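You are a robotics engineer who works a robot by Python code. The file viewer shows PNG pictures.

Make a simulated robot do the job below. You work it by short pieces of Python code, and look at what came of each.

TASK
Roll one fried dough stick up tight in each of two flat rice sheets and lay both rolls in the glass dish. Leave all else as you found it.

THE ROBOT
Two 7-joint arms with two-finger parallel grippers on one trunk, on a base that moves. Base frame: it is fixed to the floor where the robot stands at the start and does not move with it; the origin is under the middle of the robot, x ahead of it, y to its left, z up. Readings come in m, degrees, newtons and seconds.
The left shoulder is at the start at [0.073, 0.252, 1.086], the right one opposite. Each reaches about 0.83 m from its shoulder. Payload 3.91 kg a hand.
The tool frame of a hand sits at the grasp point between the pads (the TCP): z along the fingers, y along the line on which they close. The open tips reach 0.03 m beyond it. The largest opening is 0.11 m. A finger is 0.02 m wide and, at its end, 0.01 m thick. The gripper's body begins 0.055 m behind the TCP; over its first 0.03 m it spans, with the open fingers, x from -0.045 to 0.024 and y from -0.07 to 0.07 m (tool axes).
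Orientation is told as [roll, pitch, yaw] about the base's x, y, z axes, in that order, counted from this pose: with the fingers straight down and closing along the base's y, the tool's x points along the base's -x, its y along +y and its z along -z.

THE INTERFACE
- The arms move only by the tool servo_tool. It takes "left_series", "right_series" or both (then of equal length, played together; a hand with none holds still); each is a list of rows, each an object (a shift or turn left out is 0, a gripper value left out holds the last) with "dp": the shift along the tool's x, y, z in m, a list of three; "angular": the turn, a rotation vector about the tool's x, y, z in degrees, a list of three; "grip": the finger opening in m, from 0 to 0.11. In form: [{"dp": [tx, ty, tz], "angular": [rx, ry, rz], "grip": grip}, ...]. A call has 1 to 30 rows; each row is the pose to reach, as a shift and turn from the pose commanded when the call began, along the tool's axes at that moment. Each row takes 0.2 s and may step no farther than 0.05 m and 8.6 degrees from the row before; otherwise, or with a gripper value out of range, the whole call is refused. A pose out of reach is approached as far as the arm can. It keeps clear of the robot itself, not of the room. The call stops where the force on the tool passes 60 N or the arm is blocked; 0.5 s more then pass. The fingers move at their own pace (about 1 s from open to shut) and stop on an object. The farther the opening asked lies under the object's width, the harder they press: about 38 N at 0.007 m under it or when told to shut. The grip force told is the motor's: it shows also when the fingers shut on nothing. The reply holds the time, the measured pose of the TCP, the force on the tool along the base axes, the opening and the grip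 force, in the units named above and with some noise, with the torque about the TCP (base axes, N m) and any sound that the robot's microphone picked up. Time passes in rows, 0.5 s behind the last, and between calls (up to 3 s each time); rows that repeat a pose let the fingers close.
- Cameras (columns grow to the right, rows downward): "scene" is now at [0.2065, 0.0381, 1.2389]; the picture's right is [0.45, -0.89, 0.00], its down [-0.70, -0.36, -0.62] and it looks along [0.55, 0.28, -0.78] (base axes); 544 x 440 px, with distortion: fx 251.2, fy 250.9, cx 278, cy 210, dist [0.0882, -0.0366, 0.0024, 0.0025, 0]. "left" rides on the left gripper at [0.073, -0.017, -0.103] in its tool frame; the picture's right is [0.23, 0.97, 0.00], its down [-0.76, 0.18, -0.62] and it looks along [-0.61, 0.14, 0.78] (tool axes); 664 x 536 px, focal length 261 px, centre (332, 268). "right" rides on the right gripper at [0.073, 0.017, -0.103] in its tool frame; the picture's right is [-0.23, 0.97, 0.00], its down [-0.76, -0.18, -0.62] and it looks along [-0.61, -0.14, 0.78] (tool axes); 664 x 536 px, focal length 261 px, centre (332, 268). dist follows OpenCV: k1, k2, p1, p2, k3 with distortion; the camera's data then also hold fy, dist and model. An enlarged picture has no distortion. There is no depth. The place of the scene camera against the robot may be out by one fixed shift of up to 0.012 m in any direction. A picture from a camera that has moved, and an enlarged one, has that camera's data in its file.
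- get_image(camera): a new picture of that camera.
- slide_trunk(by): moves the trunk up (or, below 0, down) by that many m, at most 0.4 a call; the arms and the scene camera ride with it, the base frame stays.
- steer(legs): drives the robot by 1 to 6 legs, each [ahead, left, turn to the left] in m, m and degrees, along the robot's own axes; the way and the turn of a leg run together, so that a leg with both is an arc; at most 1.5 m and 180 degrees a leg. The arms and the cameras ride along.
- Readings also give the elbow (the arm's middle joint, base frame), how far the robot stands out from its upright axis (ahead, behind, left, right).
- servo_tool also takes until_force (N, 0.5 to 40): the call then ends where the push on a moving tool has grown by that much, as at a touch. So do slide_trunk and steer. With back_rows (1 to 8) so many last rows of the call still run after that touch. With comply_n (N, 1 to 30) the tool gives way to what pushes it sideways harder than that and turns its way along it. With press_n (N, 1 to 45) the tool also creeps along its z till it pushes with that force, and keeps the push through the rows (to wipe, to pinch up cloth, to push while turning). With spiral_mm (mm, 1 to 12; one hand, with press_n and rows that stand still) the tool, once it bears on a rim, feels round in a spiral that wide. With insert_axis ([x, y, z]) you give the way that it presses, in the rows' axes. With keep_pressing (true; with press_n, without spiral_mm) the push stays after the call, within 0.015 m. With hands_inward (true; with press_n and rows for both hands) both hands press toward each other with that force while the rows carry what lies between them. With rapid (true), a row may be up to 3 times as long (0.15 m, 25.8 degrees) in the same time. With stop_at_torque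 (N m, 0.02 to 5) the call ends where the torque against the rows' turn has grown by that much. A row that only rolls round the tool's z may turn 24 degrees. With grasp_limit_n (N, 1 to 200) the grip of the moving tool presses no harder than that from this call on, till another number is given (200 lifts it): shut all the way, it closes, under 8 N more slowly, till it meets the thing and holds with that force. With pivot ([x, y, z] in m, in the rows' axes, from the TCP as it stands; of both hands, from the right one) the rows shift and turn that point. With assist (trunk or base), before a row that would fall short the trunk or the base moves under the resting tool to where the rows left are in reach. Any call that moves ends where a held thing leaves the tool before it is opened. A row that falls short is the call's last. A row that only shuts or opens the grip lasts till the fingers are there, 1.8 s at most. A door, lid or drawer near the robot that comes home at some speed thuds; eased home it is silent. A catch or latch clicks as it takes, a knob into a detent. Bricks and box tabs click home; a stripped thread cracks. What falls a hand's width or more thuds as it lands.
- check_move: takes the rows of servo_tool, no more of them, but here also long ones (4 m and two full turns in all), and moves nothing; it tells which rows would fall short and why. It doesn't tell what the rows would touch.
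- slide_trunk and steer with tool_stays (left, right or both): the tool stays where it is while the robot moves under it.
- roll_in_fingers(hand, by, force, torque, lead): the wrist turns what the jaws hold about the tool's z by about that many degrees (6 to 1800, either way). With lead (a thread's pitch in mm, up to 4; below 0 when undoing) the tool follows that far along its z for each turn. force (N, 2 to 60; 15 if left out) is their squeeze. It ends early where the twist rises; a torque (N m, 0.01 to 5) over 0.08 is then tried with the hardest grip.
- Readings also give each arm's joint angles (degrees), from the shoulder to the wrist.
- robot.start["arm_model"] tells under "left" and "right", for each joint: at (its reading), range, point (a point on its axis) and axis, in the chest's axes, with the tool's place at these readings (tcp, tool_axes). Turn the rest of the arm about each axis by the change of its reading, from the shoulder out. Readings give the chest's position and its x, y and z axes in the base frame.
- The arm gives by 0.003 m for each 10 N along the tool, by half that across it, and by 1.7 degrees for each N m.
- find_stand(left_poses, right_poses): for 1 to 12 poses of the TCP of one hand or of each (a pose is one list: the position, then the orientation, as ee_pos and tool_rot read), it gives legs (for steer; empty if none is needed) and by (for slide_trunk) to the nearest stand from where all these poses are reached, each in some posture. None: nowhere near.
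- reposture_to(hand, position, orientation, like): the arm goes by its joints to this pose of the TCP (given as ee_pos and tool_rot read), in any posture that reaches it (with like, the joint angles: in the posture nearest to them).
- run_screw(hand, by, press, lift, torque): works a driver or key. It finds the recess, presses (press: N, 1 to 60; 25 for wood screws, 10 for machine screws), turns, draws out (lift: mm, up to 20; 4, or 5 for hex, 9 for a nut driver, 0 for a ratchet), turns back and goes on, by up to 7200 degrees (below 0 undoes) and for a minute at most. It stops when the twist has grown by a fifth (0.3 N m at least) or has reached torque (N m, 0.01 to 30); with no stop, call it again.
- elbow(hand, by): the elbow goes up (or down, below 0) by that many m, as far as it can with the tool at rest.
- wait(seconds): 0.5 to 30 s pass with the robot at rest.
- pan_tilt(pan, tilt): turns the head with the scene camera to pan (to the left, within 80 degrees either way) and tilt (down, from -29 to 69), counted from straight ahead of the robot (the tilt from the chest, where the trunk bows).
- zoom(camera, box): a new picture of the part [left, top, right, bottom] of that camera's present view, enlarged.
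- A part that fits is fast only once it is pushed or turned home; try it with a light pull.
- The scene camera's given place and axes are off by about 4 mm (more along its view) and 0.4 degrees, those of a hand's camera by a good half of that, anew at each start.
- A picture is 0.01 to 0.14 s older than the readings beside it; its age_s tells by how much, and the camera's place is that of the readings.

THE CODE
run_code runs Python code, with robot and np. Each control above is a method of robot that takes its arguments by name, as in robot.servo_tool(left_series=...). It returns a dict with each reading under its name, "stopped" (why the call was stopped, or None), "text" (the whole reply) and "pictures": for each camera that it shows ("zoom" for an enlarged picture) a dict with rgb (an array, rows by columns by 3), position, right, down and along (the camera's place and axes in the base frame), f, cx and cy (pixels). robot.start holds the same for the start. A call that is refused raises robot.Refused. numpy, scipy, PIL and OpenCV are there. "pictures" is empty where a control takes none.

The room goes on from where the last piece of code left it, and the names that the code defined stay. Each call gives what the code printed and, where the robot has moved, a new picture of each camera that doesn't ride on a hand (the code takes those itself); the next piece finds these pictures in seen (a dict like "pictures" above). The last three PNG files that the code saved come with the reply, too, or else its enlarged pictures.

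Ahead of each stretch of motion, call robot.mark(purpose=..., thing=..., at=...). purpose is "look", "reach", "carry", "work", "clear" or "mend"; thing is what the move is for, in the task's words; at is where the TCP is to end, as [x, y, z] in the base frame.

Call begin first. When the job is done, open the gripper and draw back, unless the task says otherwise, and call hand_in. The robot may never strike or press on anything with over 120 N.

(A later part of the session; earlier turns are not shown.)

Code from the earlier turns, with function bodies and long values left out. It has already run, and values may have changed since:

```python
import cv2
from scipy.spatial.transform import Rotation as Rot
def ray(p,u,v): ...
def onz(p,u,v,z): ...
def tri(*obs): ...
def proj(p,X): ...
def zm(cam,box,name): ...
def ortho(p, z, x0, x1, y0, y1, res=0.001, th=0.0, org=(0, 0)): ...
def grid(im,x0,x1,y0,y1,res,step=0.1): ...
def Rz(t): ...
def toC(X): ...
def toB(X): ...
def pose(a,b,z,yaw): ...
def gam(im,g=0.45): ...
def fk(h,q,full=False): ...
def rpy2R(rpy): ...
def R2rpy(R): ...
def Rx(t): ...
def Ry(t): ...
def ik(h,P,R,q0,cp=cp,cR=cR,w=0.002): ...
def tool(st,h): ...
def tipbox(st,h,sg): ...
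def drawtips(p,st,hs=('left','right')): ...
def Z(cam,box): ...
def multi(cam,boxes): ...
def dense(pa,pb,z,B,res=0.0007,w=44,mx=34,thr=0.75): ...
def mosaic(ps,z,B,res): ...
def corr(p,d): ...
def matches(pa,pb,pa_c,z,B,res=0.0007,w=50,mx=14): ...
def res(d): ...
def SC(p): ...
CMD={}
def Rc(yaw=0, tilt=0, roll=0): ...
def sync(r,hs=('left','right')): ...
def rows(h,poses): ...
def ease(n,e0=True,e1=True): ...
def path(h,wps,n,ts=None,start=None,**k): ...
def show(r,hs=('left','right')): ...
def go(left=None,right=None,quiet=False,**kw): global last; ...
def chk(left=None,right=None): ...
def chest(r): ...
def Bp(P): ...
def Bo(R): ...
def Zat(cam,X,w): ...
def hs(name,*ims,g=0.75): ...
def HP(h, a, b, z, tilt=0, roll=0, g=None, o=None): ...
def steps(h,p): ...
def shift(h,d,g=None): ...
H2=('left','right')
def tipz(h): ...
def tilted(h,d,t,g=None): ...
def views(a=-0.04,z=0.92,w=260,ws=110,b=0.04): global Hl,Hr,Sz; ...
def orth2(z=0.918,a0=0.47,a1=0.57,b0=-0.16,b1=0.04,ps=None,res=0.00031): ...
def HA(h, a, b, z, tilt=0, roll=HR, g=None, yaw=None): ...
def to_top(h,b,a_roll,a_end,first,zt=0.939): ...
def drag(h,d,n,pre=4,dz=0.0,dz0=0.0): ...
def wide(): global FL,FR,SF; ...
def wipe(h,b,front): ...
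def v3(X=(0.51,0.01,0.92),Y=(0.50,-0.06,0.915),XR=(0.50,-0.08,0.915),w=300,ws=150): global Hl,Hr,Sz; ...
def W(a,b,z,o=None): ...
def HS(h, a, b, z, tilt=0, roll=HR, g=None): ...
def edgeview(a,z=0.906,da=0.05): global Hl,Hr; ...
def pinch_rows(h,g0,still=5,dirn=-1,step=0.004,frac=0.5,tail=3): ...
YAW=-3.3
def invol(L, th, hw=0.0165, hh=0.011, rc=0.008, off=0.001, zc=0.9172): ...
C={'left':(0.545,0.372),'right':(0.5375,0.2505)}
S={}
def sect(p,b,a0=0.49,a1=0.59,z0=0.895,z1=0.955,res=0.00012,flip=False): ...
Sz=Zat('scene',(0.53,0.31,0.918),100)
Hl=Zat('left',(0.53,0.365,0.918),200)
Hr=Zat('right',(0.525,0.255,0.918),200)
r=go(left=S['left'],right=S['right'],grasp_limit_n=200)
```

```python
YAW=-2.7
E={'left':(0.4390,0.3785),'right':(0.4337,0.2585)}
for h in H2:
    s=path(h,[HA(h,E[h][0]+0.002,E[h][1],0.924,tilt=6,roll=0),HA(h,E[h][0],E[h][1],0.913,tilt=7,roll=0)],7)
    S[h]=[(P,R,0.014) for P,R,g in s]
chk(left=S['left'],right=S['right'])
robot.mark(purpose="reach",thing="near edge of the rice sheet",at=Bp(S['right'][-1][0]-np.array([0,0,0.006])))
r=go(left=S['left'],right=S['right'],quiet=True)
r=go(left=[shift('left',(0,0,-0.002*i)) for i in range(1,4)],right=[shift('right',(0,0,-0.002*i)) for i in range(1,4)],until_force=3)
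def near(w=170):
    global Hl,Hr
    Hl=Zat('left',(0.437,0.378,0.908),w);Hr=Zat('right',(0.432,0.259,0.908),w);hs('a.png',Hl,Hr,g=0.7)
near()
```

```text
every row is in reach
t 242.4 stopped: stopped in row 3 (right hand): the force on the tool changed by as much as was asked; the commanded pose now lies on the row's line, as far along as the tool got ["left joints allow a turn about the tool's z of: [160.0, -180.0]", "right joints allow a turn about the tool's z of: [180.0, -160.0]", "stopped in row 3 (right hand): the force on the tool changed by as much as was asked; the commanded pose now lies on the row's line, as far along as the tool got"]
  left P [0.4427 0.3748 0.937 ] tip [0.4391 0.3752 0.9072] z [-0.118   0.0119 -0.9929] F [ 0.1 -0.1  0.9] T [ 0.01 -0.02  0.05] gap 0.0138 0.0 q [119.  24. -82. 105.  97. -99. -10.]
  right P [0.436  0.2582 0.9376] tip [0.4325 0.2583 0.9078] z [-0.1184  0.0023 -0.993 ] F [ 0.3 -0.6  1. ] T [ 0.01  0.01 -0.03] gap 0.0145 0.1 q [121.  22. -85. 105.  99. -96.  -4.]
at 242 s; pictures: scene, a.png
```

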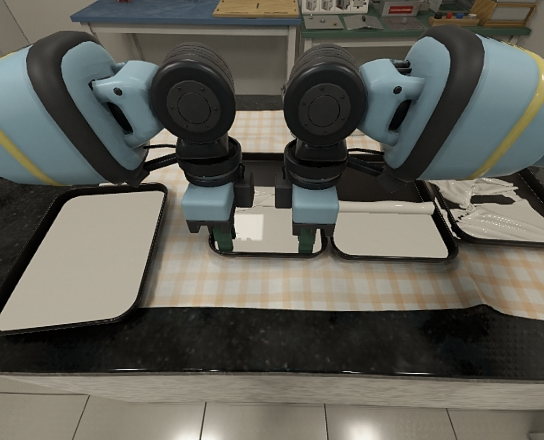

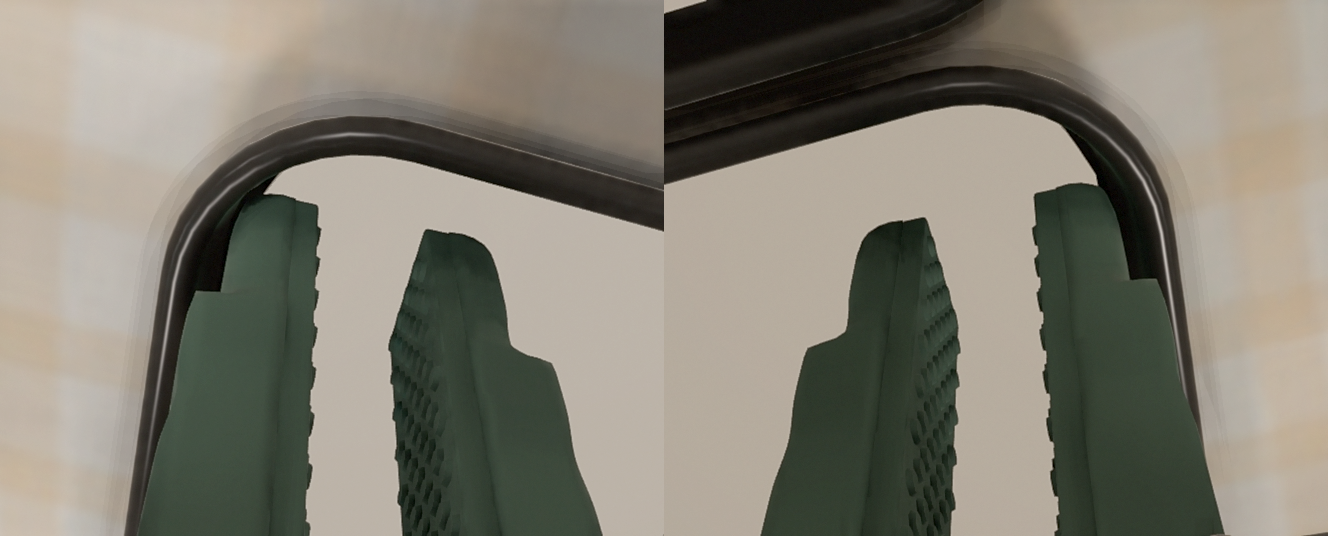

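```python
u=Rz(YAW)@np.array([1.,0,0])
for h in H2:
    P,R,_=CMD[h]
    S[h]=[(P,R,None)]*3+[(P+u*d/2+np.array([0,0,d/2*0.12]),R,0.014+d) for d in (0.0035,0.007,0.0105,0.014)]
    S[h]+=[S[h][-1]]
robot.mark(purpose="work",thing="near edge of the rice sheet",at=Bp(S['right'][-1][0]))
r=go(left=S['left'],right=S['right'],press_n=5)
near()
Sz=Zat('scene',(0.47,0.315,0.91),170);hs('b.png',cv2.resize(Sz['rgb'],None,fx=1.8,fy=1.8,interpolation=cv2.INTER_CUBIC),g=0.9)
```

```text
t 244.5 stopped: None ["left joints allow a turn about the tool's z of: [160.0, -180.0]", "right joints allow a turn about the tool's z of: [180.0, -160.0]"]
  left P [0.4492 0.3754 0.9379] tip [0.4457 0.3756 0.9081] z [-0.1165  0.0072 -0.9932] F [-1.4  0.3  6.1] T [ 0.02 -0.1  -0.01] gap 0.0279 0.2 q [119.  24. -82. 104.  97. -99. -12.]
  right P [0.4412 0.2574 0.9383] tip [0.4377 0.2576 0.9085] z [-0.1165  0.0072 -0.9932] F [-1.3 -0.1  7. ] T [-0.02 -0.08  0.  ] gap 0.028 0.2 q [121.  22. -85. 104.  98. -96.  -6.]
at 245 s; pictures: scene, a.png, b.png
```

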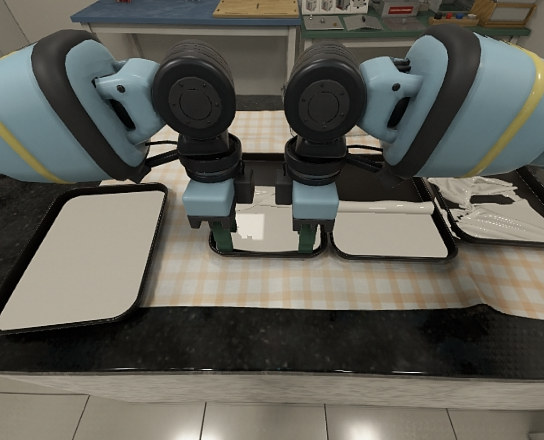

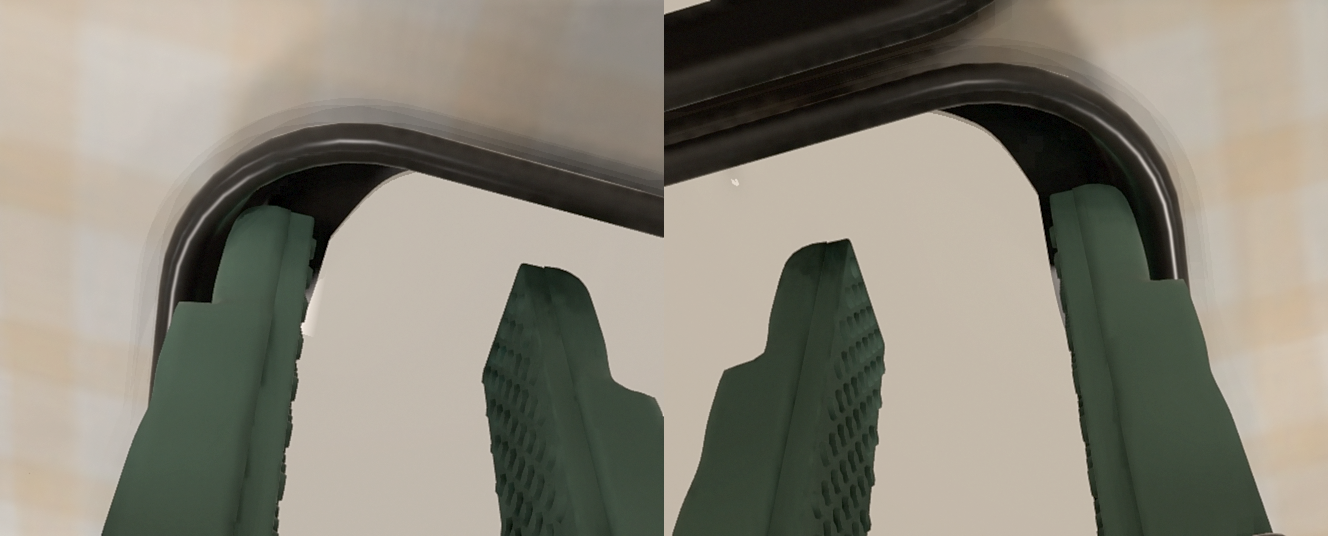

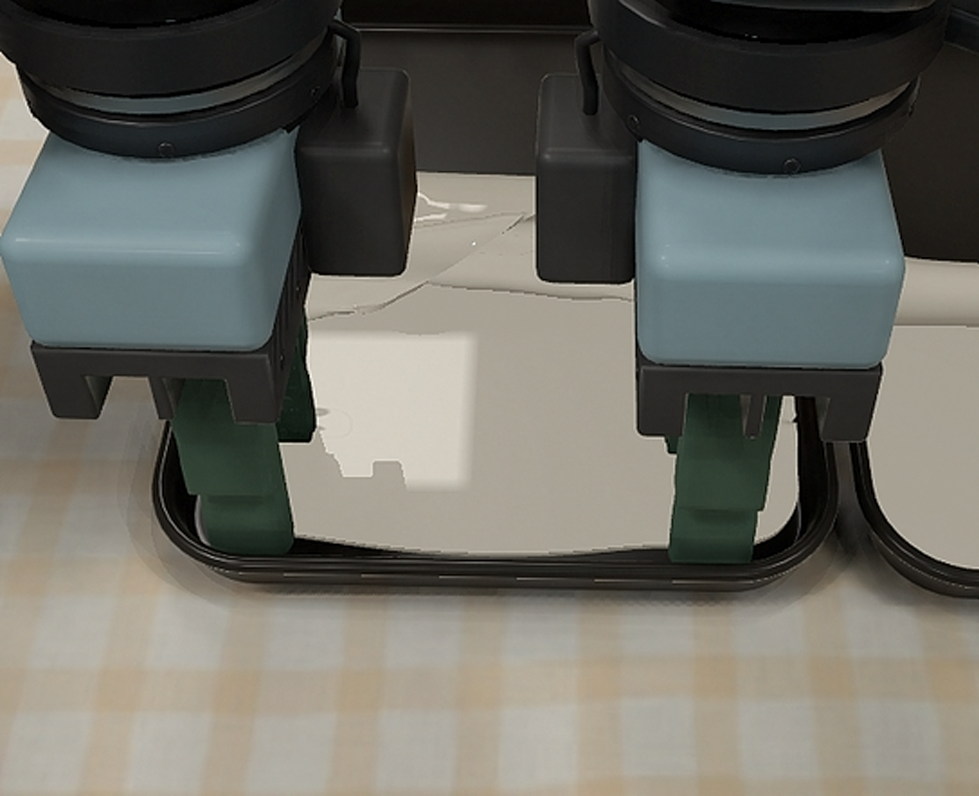

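```python
def rock(h,g,t0,t1,n,start=None,side=1):
    # turn about the inner fingertip's face edge (side=+1: the far finger)
    P,R,_=start or CMD[h];ax=Rz(YAW)@np.array([0,1.,0]);uu=Rz(YAW)@np.array([1.,0,0])
    y=R[:,1]*np.sign(R[:,1]@uu);piv=P+0.03*R[:,2]+side*y*(g/2+0.003);out=[]
    for s in np.linspace(0,1,n+1)[1:]:
        Q=Rot.from_rotvec(ax*np.radians((t1-t0)*s)).as_matrix();out.append((piv+Q@(P-piv),Q@R,g))
    return out
for h in H2:
    P,R,_=CMD[h]
    S[h]=[(P+u*0.00175,R,0.0315)]*2
    S[h]+=rock(h,0.0315,6.7,-3.3,5,start=S[h][-1])
    S[h]+=[S[h][-1]]*2
    P,R,_=S[h][-1];print(P+0.03*R[:,2],R[:,2])
robot.mark(purpose="work",thing="near edge of the rice sheet",at=Bp(S['right'][-1][0]))
r=go(left=S['left'],right=S['right'],press_n=5)
near()
```

```text
[0.4474 0.3755 0.9048] [ 0.0576 -0.001  -0.9983]
[0.4394 0.2575 0.9052] [ 0.0576 -0.001  -0.9983]
t 246.5 stopped: None ["left joints allow a turn about the tool's z of: [160.0, -180.0]", "right joints allow a turn about the tool's z of: [170.0, -170.0]"]
  left P [0.4461 0.375  0.9351] tip [0.4477 0.3751 0.9051] z [ 0.0525  0.0029 -0.9986] F [ 1.  -0.2  4.6] T [-0.02 -0.01  0.02] gap 0.031 0.1 q [119.  26. -83. 111.  88. -96.  -7.]
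  right P [0.44   0.2577 0.9339] tip [0.4415 0.2577 0.9039] z [ 0.0524 -0.0006 -0.9986] F [-0.2  1.1  4.6] T [-0.01  0.04 -0.01] gap 0.0314 0.0 q [122.  23. -86. 111.  90. -94.  -0.]
at 247 s; pictures: scene, a.png
```

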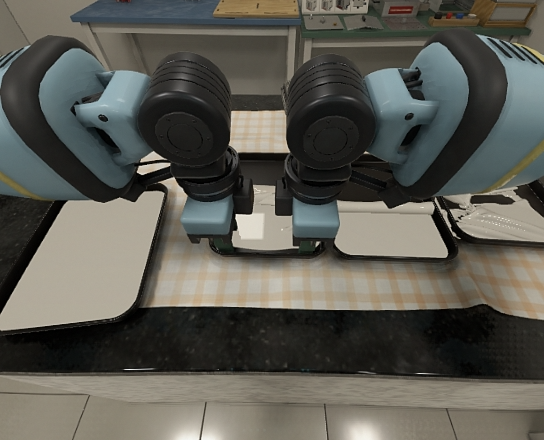

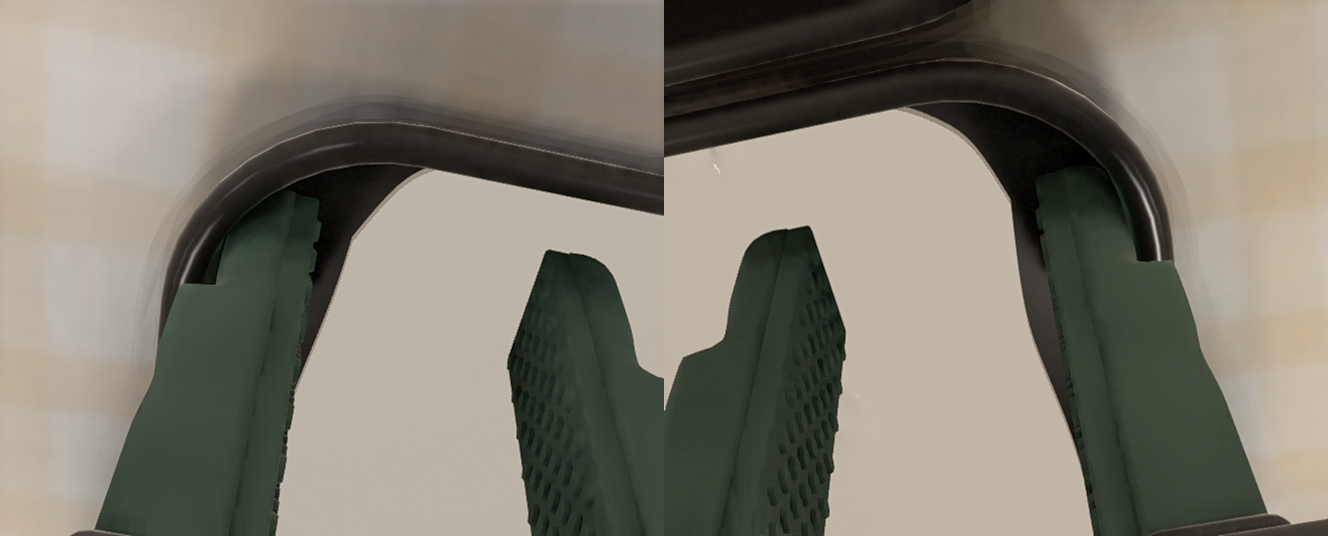

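```python
for h in H2: S[h]=pinch_rows(h,0.0315,still=2,dirn=+1,frac=0.35)
robot.mark(purpose="work",thing="near edge of the rice sheet",at=Bp(S['right'][-1][0]))
r=go(left=S['left'],right=S['right'],press_n=6,grasp_limit_n=15)
Hl=Zat('left',(0.457,0.375,0.908),170);Hr=Zat('right',(0.451,0.259,0.908),170);hs('a.png',Hl,Hr,g=0.7)
Sz=Zat('scene',(0.47,0.315,0.91),170);hs('b.png',cv2.resize(Sz['rgb'],None,fx=1.8,fy=1.8,interpolation=cv2.INTER_CUBIC),g=0.9)
```

```text
t 249.6 stopped: None ["left joints allow a turn about the tool's z of: [160.0, -180.0]", "right joints allow a turn about the tool's z of: [170.0, -170.0]"]
  left P [0.455  0.3746 0.9348] tip [0.4567 0.3748 0.9048] z [ 0.0561  0.0044 -0.9984] F [-1.8  0.9  5.8] T [-0.04 -0.01 -0.03] gap 0.0024 16.3 q [119.  25. -83. 109.  88. -96.  -8.]
  right P [0.449  0.2565 0.9351] tip [0.4506 0.2563 0.9051] z [ 0.0539 -0.0059 -0.9985] F [ 0.9 -0.5  6.4] T [-0.06 -0.01  0.02] gap 0.0044 17.0 q [122.  23. -86. 109.  90. -94.  -2.]
at 250 s; pictures: scene, a.png, b.png
```

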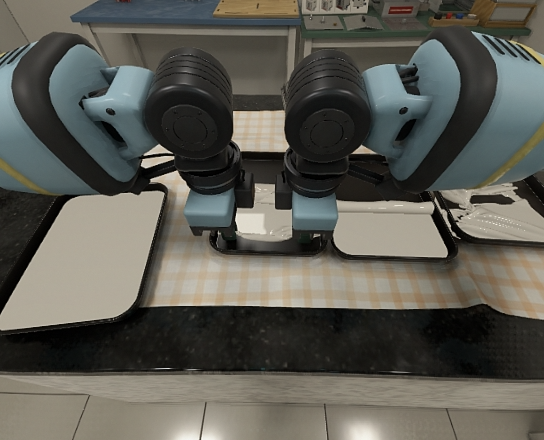

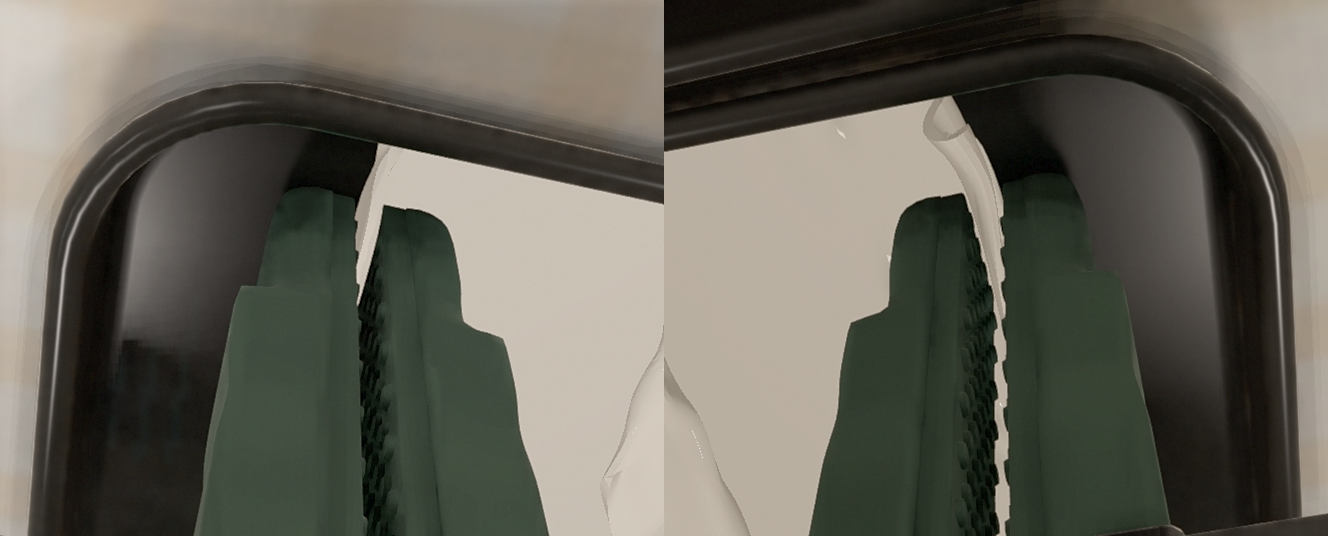

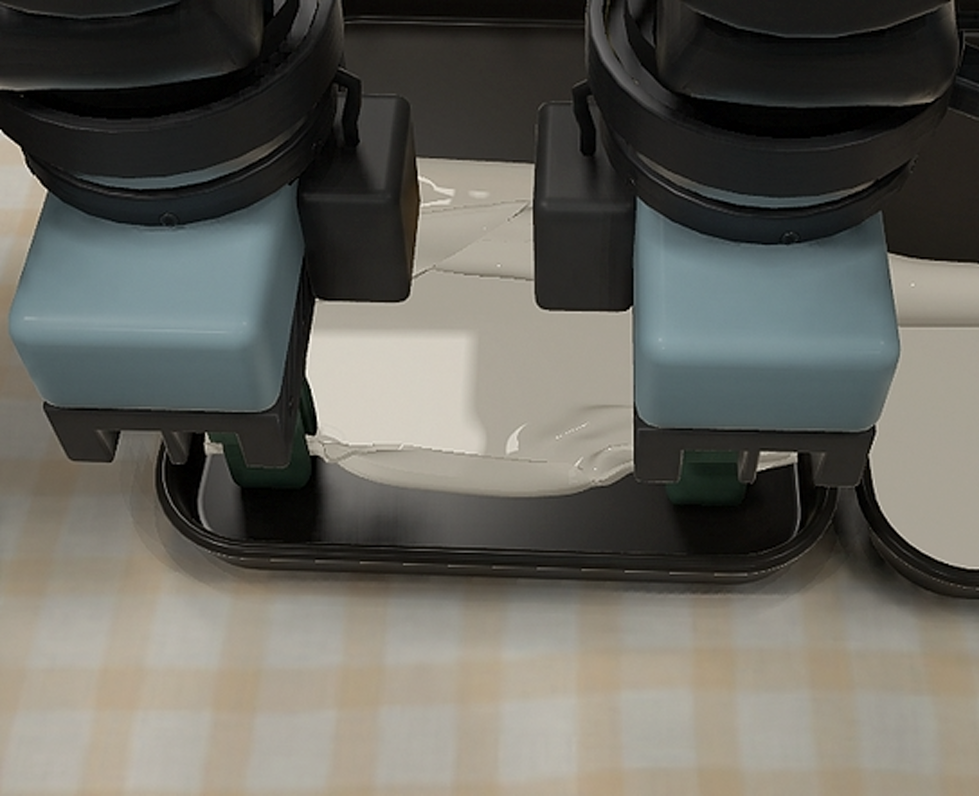

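```python
Sz=Zat('scene',(0.51,0.315,0.918),130)
Hl=Zat('left',(0.51,0.365,0.918),330);Hr=Zat('right',(0.505,0.265,0.918),330)
hs('a.png',Hl,Hr,g=0.8)
orth2(z=0.917,a0=0.43,a1=0.59,b0=0.215,b1=0.415,res=0.00031)
print(toC(Hl['position']),toC(Hr['position']))
```

```text
[0.4376 0.4479 1.0369] [0.424  0.1838 1.0371]
at 250 s; pictures: a.png, o.png
```

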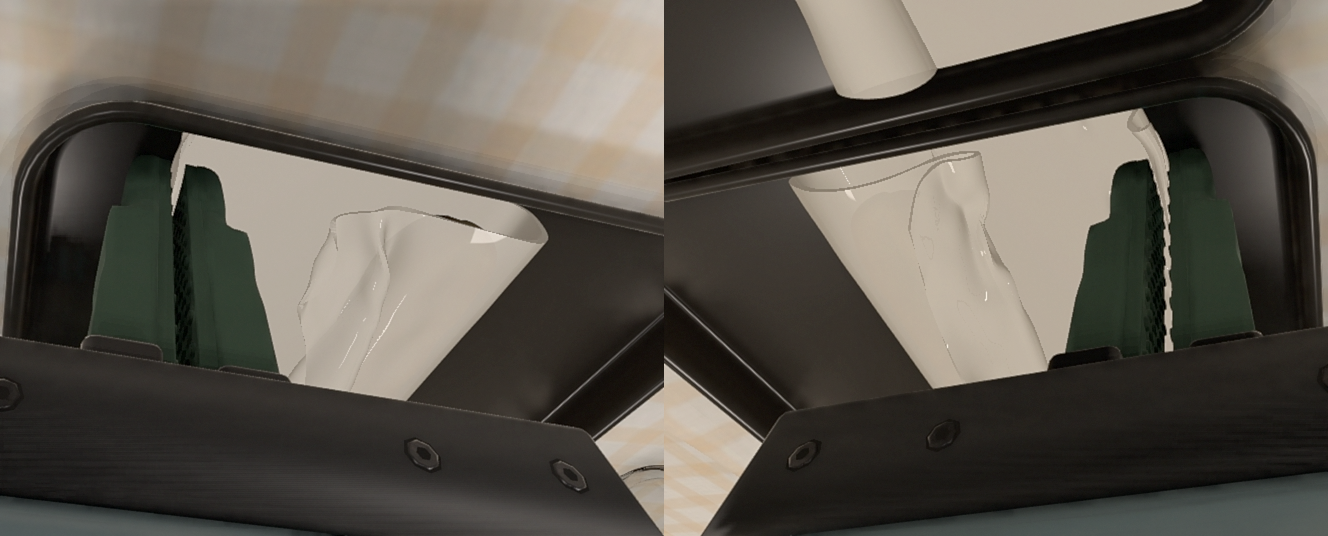

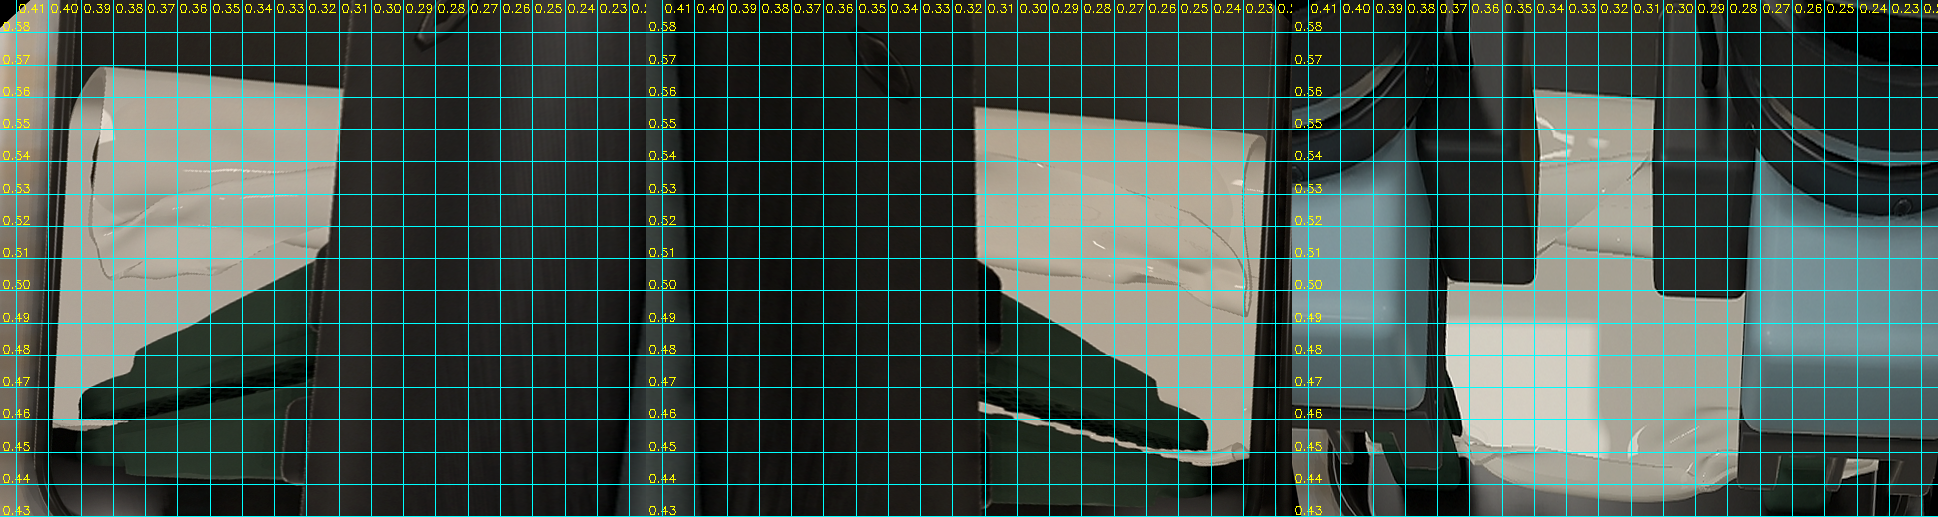

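```python
for h in H2: CMD[h]=(CMD[h][0]-np.array([0,0,0.002]),CMD[h][1],0.0)
YAW=-4.0
C={'left':(0.537,0.3715),'right':(0.526,0.2515)};LL={'left':0.073,'right':0.069}
ths=[12,35,60,90,120,145,163];tl=[-2,0,3,7,12,16,19]
for h in H2:
    wp=[]
    for th,t in zip(ths,tl):
        uu,z=invol(LL[h],th,off=0.003,zc=0.9192);X=np.array([C[h][0],C[h][1],z])+Rz(YAW)@np.array([-uu,0,0])
        wp.append(HA(h,X[0],X[1],X[2],tilt=t,roll=0.5));print(h,th,np.round(X,4))
    S[h]=path(h,wp,22)
print(steps('left',S['left']),steps('right',S['right']))
chk(left=S['left'],right=S['right'])
```

```text
left 12 [0.4573 0.3771 0.9201]
left 35 [0.4681 0.3763 0.9452]
left 60 [0.4884 0.3749 0.9639]
left 90 [0.5175 0.3729 0.9719]
left 120 [0.5409 0.3712 0.9658]
left 145 [0.5542 0.3703 0.9537]
left 163 [0.5594 0.3699 0.9432]
right 12 [0.4502 0.2568 0.9193]
right 35 [0.4603 0.2561 0.9429]
right 60 [0.4793 0.2548 0.9605]
right 90 [0.5065 0.2529 0.9679]
right 120 [0.5279 0.2514 0.9623]
right 145 [0.54   0.2505 0.9514]
right 163 [0.5446 0.2502 0.942 ]
(np.float64(0.010912894868958353), np.float64(2.0413561018328497)) (np.float64(0.01021783888566942), np.float64(2.0758809501694455))
every row is in reach
at 250 s; pictures: scene
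```

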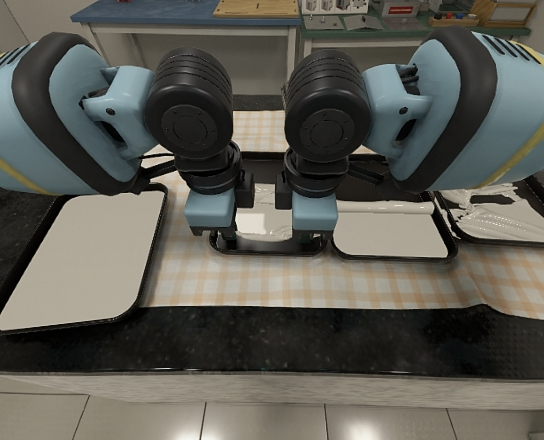

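```python
robot.mark(purpose="work",thing="rice sheet round the dough stick",at=Bp(S['right'][-1][0]))
r=go(left=S['left']+[S['left'][-1]]*2,right=S['right']+[S['right'][-1]]*2)
def rollview(aL=0.54,aR=0.53,a0=0.48,a1=0.60,w=240,ws=120,bL=0.36,bR=0.26):
    global Hl,Hr,Sz
    bm=(bL+bR)/2
    Sz=Zat('scene',((aL+aR)/2,bm,0.92),ws)
    Hl=Zat('left',(aL,bL,0.92),w);Hr=Zat('right',(aR,bR,0.92),w)
    hs('a.png',Hl,Hr,g=0.85)
    hs('b.png',cv2.resize(Sz['rgb'],None,fx=1.8,fy=1.8,interpolation=cv2.INTER_CUBIC),g=0.9)
    orth2(z=0.917,a0=a0,a1=a1,b0=bm-0.1,b1=bm+0.1,res=0.00031)
rollview()
```

```text
t 254.4 stopped: None ["left joints allow a turn about the tool's z of: [130.0, -220.0]", "right joints allow a turn about the tool's z of: [210.0, -140.0]"]
  left P [0.5707 0.3698 0.9712] tip [0.5609 0.3701 0.9428] z [-0.3257  0.0089 -0.9454] F [ 0.  -0.9  0.5] T [ 0.03 -0.    0.01] gap 0.002 15.4 q [ 125.    8.  -87.   55.  106. -108.  -43.]
  right P [0.555  0.2488 0.9693] tip [0.5451 0.2498 0.941 ] z [-0.3307  0.0325 -0.9432] F [ 0.3 -0.  -0.1] T [ 0.01 -0.01  0.  ] gap 0.004 16.8 q [ 124.   10.  -85.   61.  107. -107.  -32.]
at 254 s; pictures: scene, a.png, b.png, o.png
```

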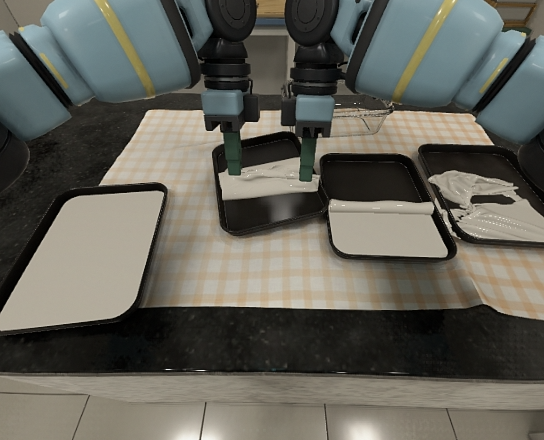

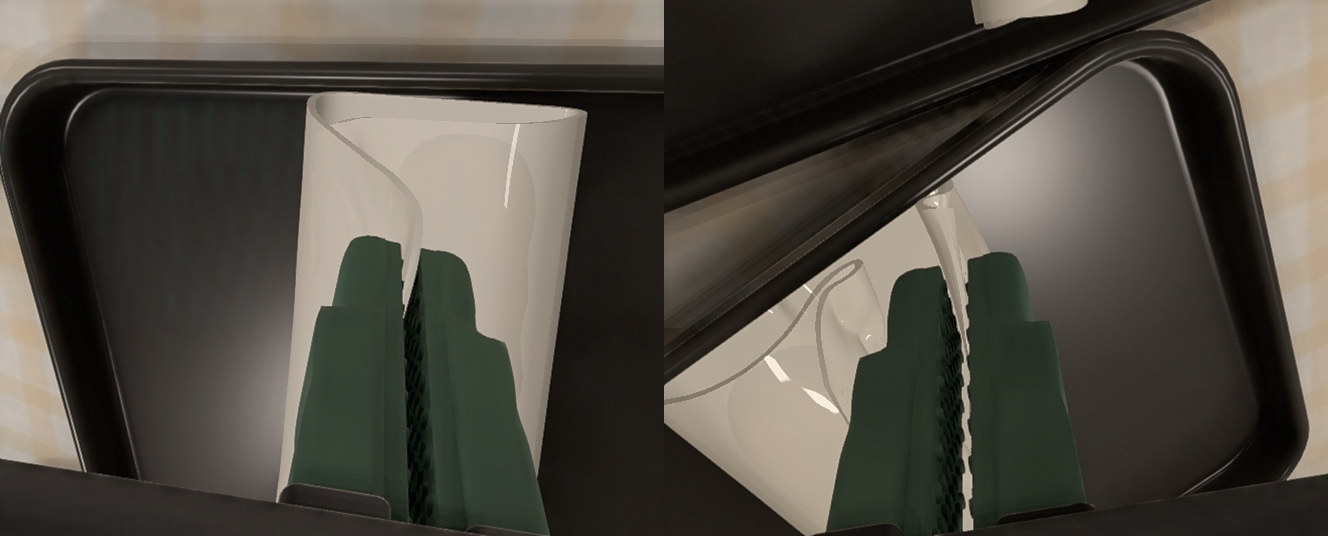

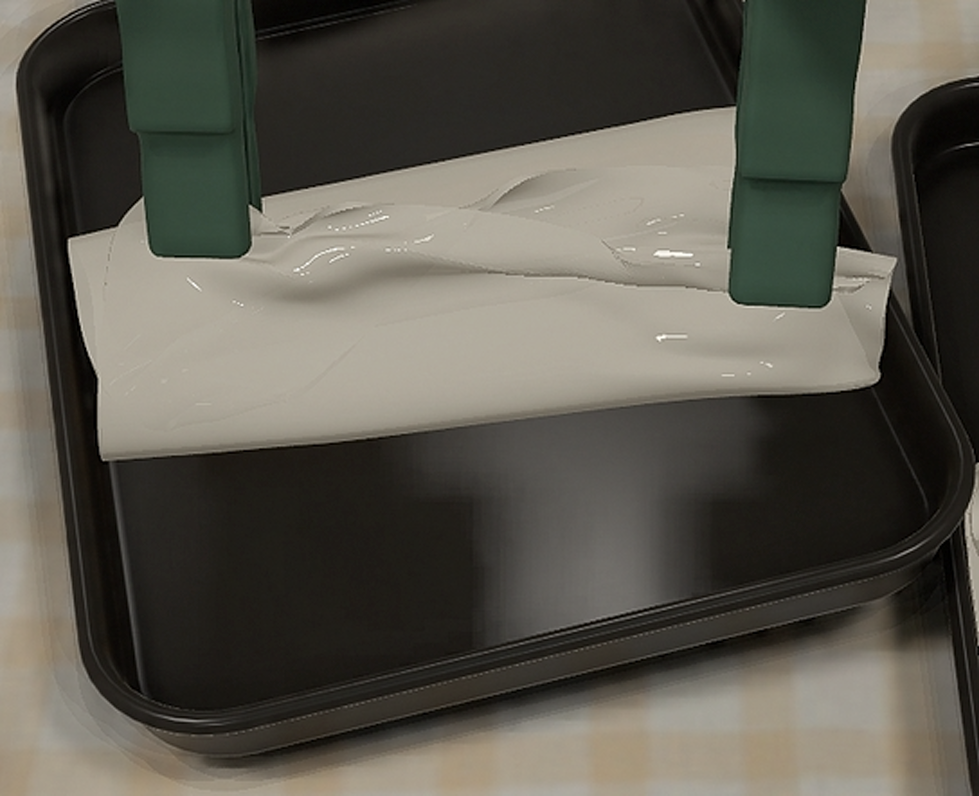

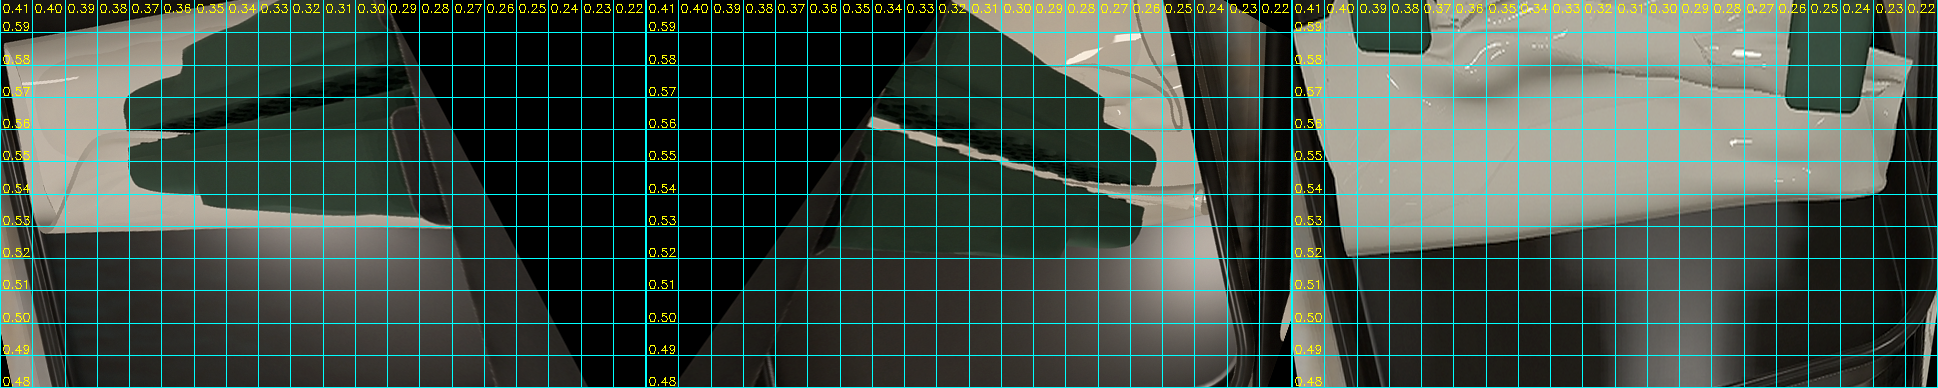

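```python
Sz=Zat('scene',(0.57,0.29,0.91),200)
hs('b.png',cv2.resize(Sz['rgb'],None,fx=2,fy=2,interpolation=cv2.INTER_CUBIC),g=0.6)
Hl=robot.get_image(camera='left')['pictures']['left'];Hr=robot.get_image(camera='right')['pictures']['right']
hs('a.png',Hl,Hr,g=0.6)
H1=Zat('right',(0.545,0.225,0.915),130);H3=Zat('left',(0.53,0.395,0.915),130)
hs('o.png',H3,H1,g=0.6)
```

```text
at 254 s; pictures: b.png, a.png, o.png
```

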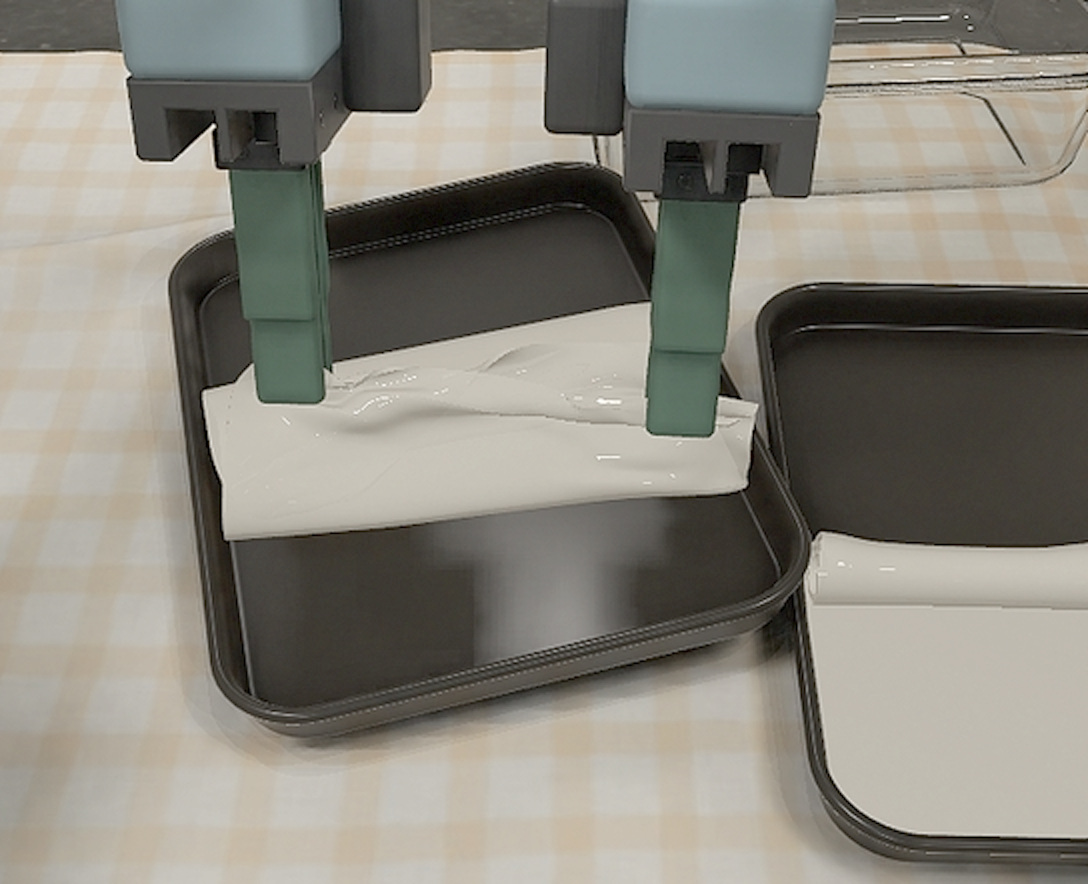

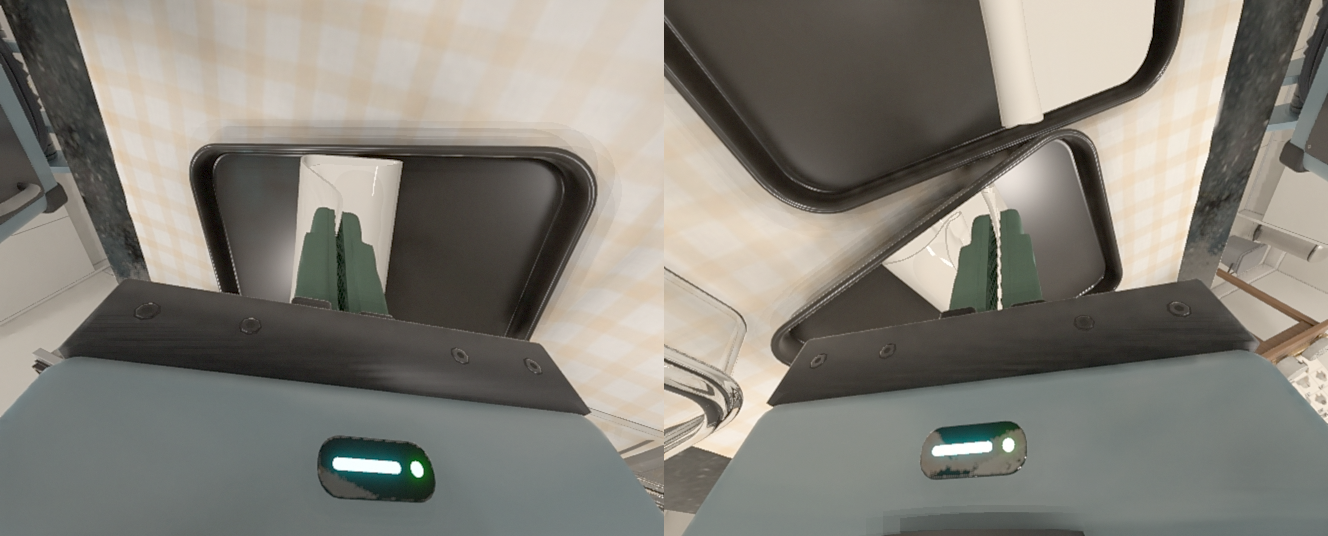

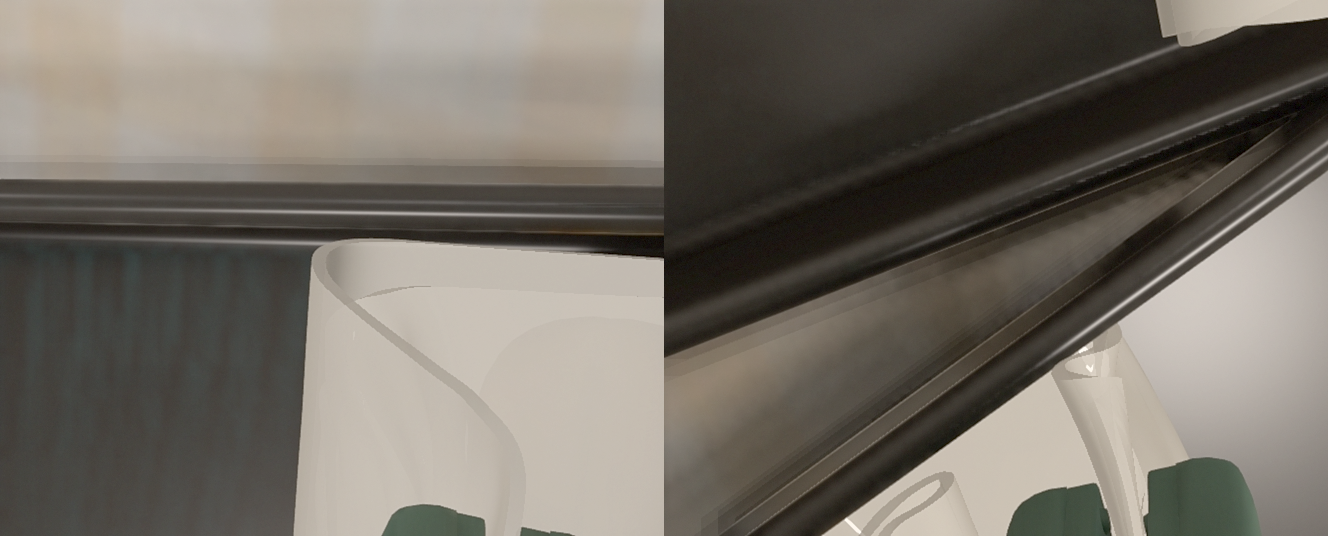

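```python
Sz2=Zat('scene',(0.545,0.235,0.92),60)
hs('b.png',cv2.resize(Sz2['rgb'],None,fx=2,fy=2,interpolation=cv2.INTER_CUBIC),g=0.55)
H1=Zat('right',(0.535,0.24,0.93),110);H3=Zat('right',(0.50,0.225,0.925),200)
hs('a.png',H1,H3,g=0.5)
Hl=robot.get_image(camera='left')['pictures']['left'];Hr=robot.get_image(camera='right')['pictures']['right']
orth2(z=0.92,a0=0.42,a1=0.76,b0=0.18,b1=0.48,res=0.0005)
```

```text
at 254 s; pictures: b.png, a.png, o.png
```

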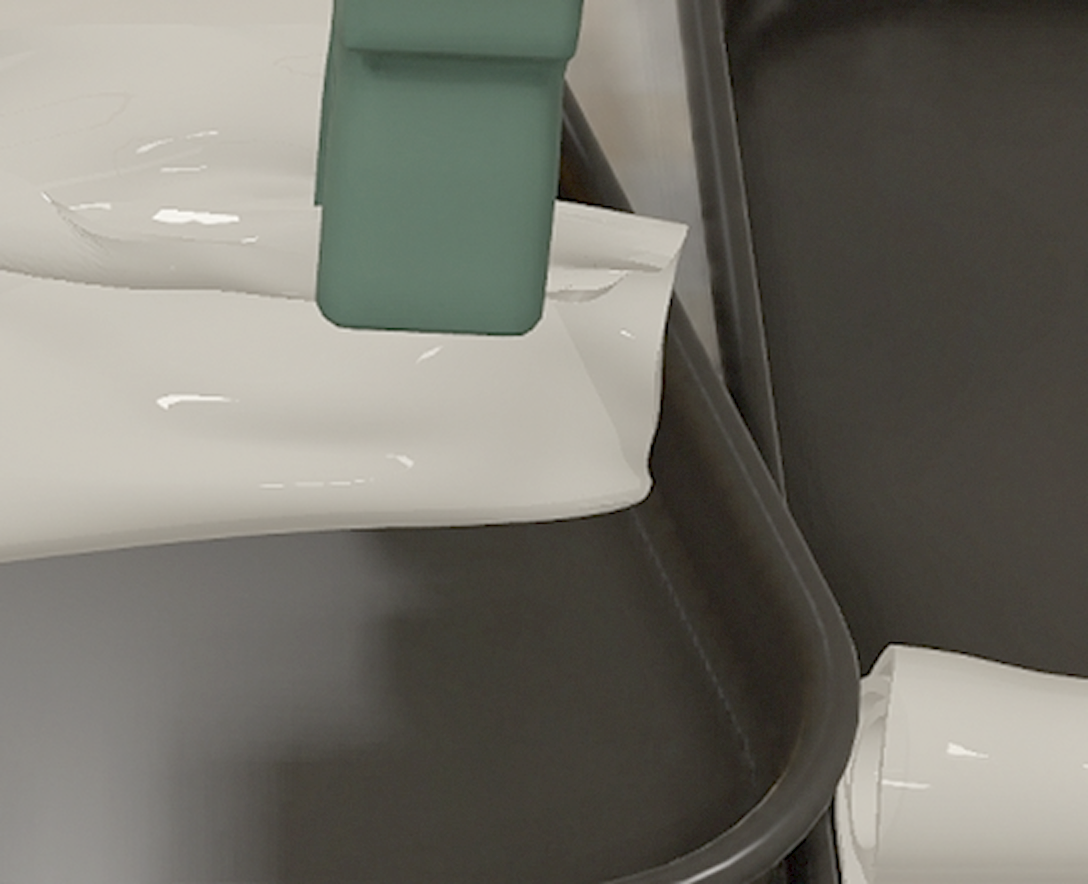

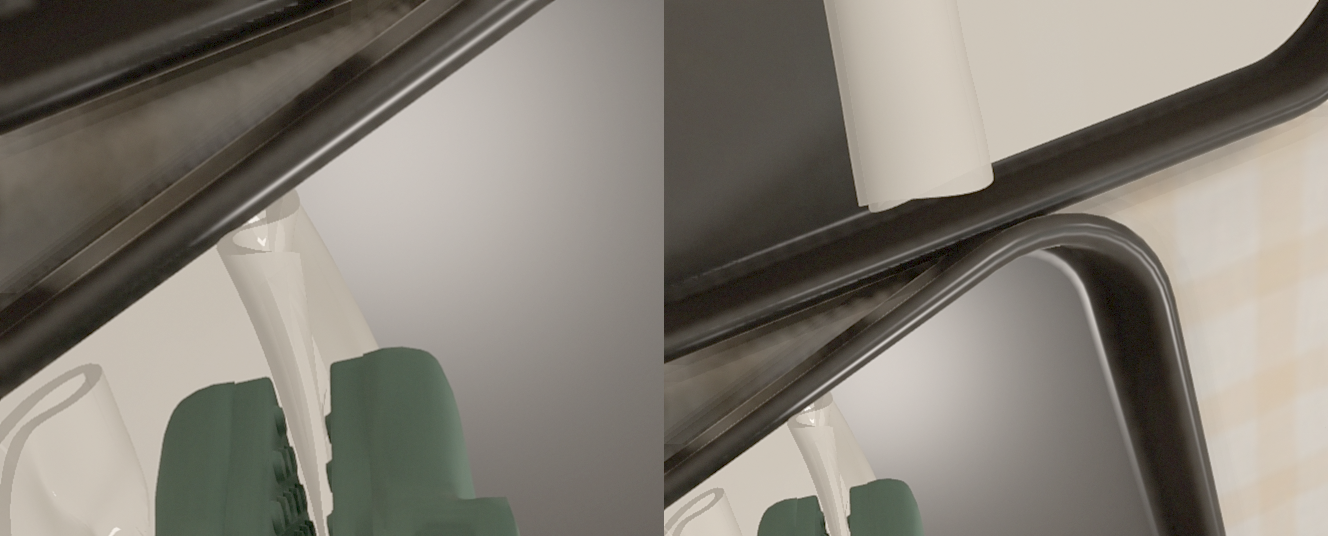

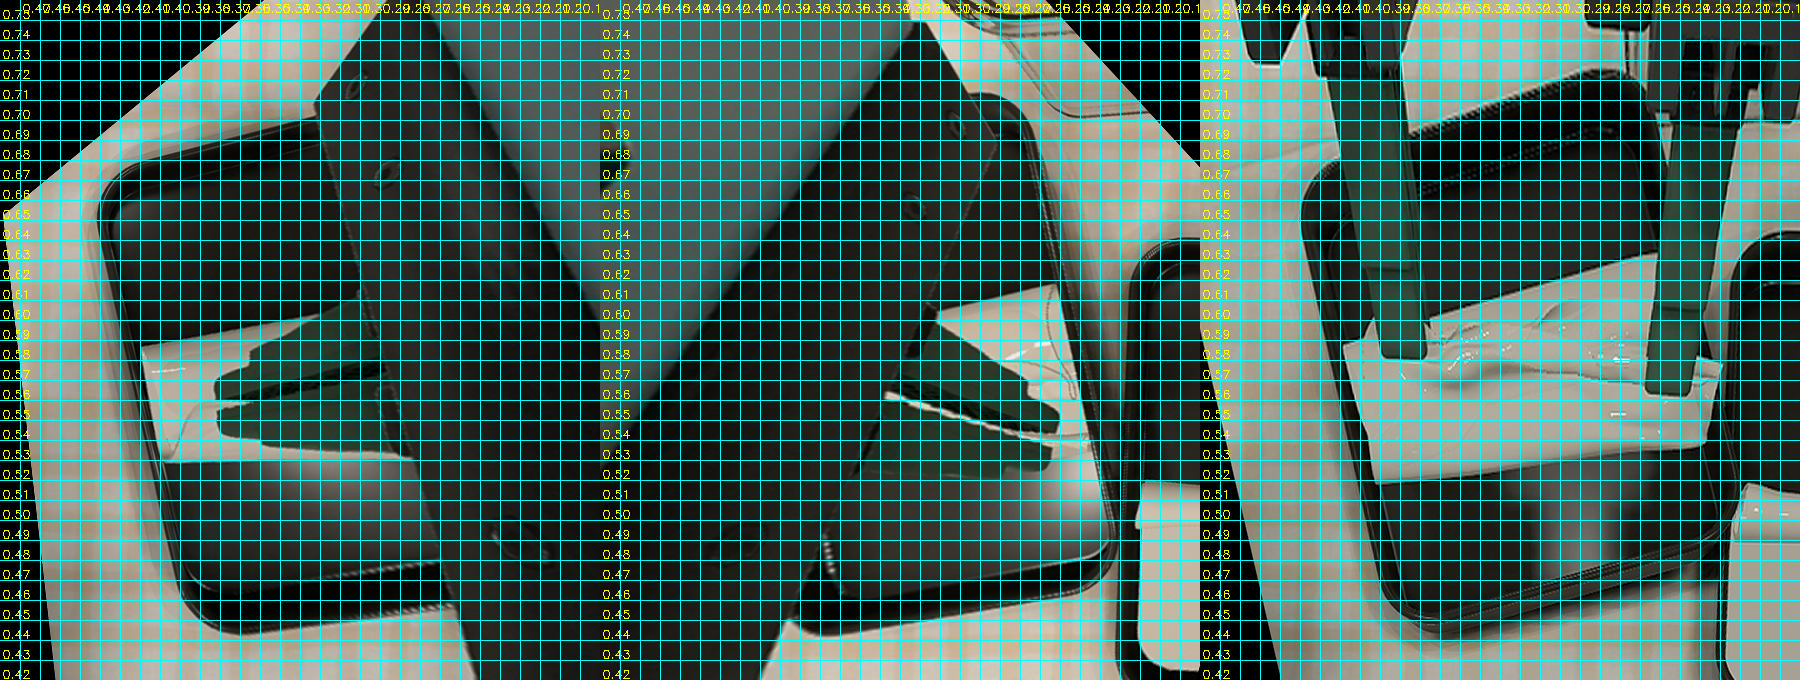

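```python
YAW=-2.7
S['right']=path('right',[HA('right',0.520,0.257,0.938,tilt=12,roll=2),HA('right',0.485,0.260,0.932,tilt=5,roll=2),HA('right',0.462,0.260,0.924,tilt=0,roll=2),HA('right',0.449,0.259,0.917,tilt=-2,roll=2)],24,ts=[0,1,2.2,3.1,3.8])
S['left']=path('left',[HA('left',0.533,0.372,0.952,tilt=12,roll=1),HA('left',0.497,0.374,0.940,tilt=5,roll=1),HA('left',0.470,0.375,0.924,tilt=0,roll=1),HA('left',0.454,0.375,0.917,tilt=-2,roll=1)],24,ts=[0,1,2.2,3.1,3.8])
chk(left=S['left'],right=S['right'])
robot.mark(purpose="mend",thing="tray of the rice sheet",at=Bp(S['right'][-1][0]))
r=go(left=S['left'],right=S['right'])
Sz=Zat('scene',(0.50,0.30,0.91),200)
hs('b.png',cv2.resize(Sz['rgb'],None,fx=2,fy=2,interpolation=cv2.INTER_CUBIC),g=0.7)
Hl=Zat('left',(0.50,0.365,0.91),460);Hr=Zat('right',(0.495,0.255,0.91),460)
hs('a.png',Hl,Hr,g=0.7)
orth2(z=0.917,a0=0.39,a1=0.67,b0=0.19,b1=0.43,res=0.0004)
```

```text
every row is in reach
t 259.5 stopped: None ["left joints allow a turn about the tool's z of: [160.0, -180.0]", "right joints allow a turn about the tool's z of: [170.0, -170.0]"]
  left P [0.4538 0.3772 0.9469] tip [0.4547 0.3765 0.9169] z [ 0.0304 -0.0224 -0.9993] F [-0.5 -0.3  0.9] T [-0.04  0.01 -0.02] gap 0.002 15.1 q [126.  26. -89. 109.  94. -90.  -9.]
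  right P [0.4494 0.2578 0.9473] tip [0.4504 0.2588 0.9173] z [ 0.033   0.0334 -0.9989] F [ 1.2  0.7 -0.6] T [0.03 0.01 0.03] gap 0.004 16.7 q [125.  24. -88. 109.  94. -90.  -3.]
at 260 s; pictures: scene, b.png, a.png, o.png
```

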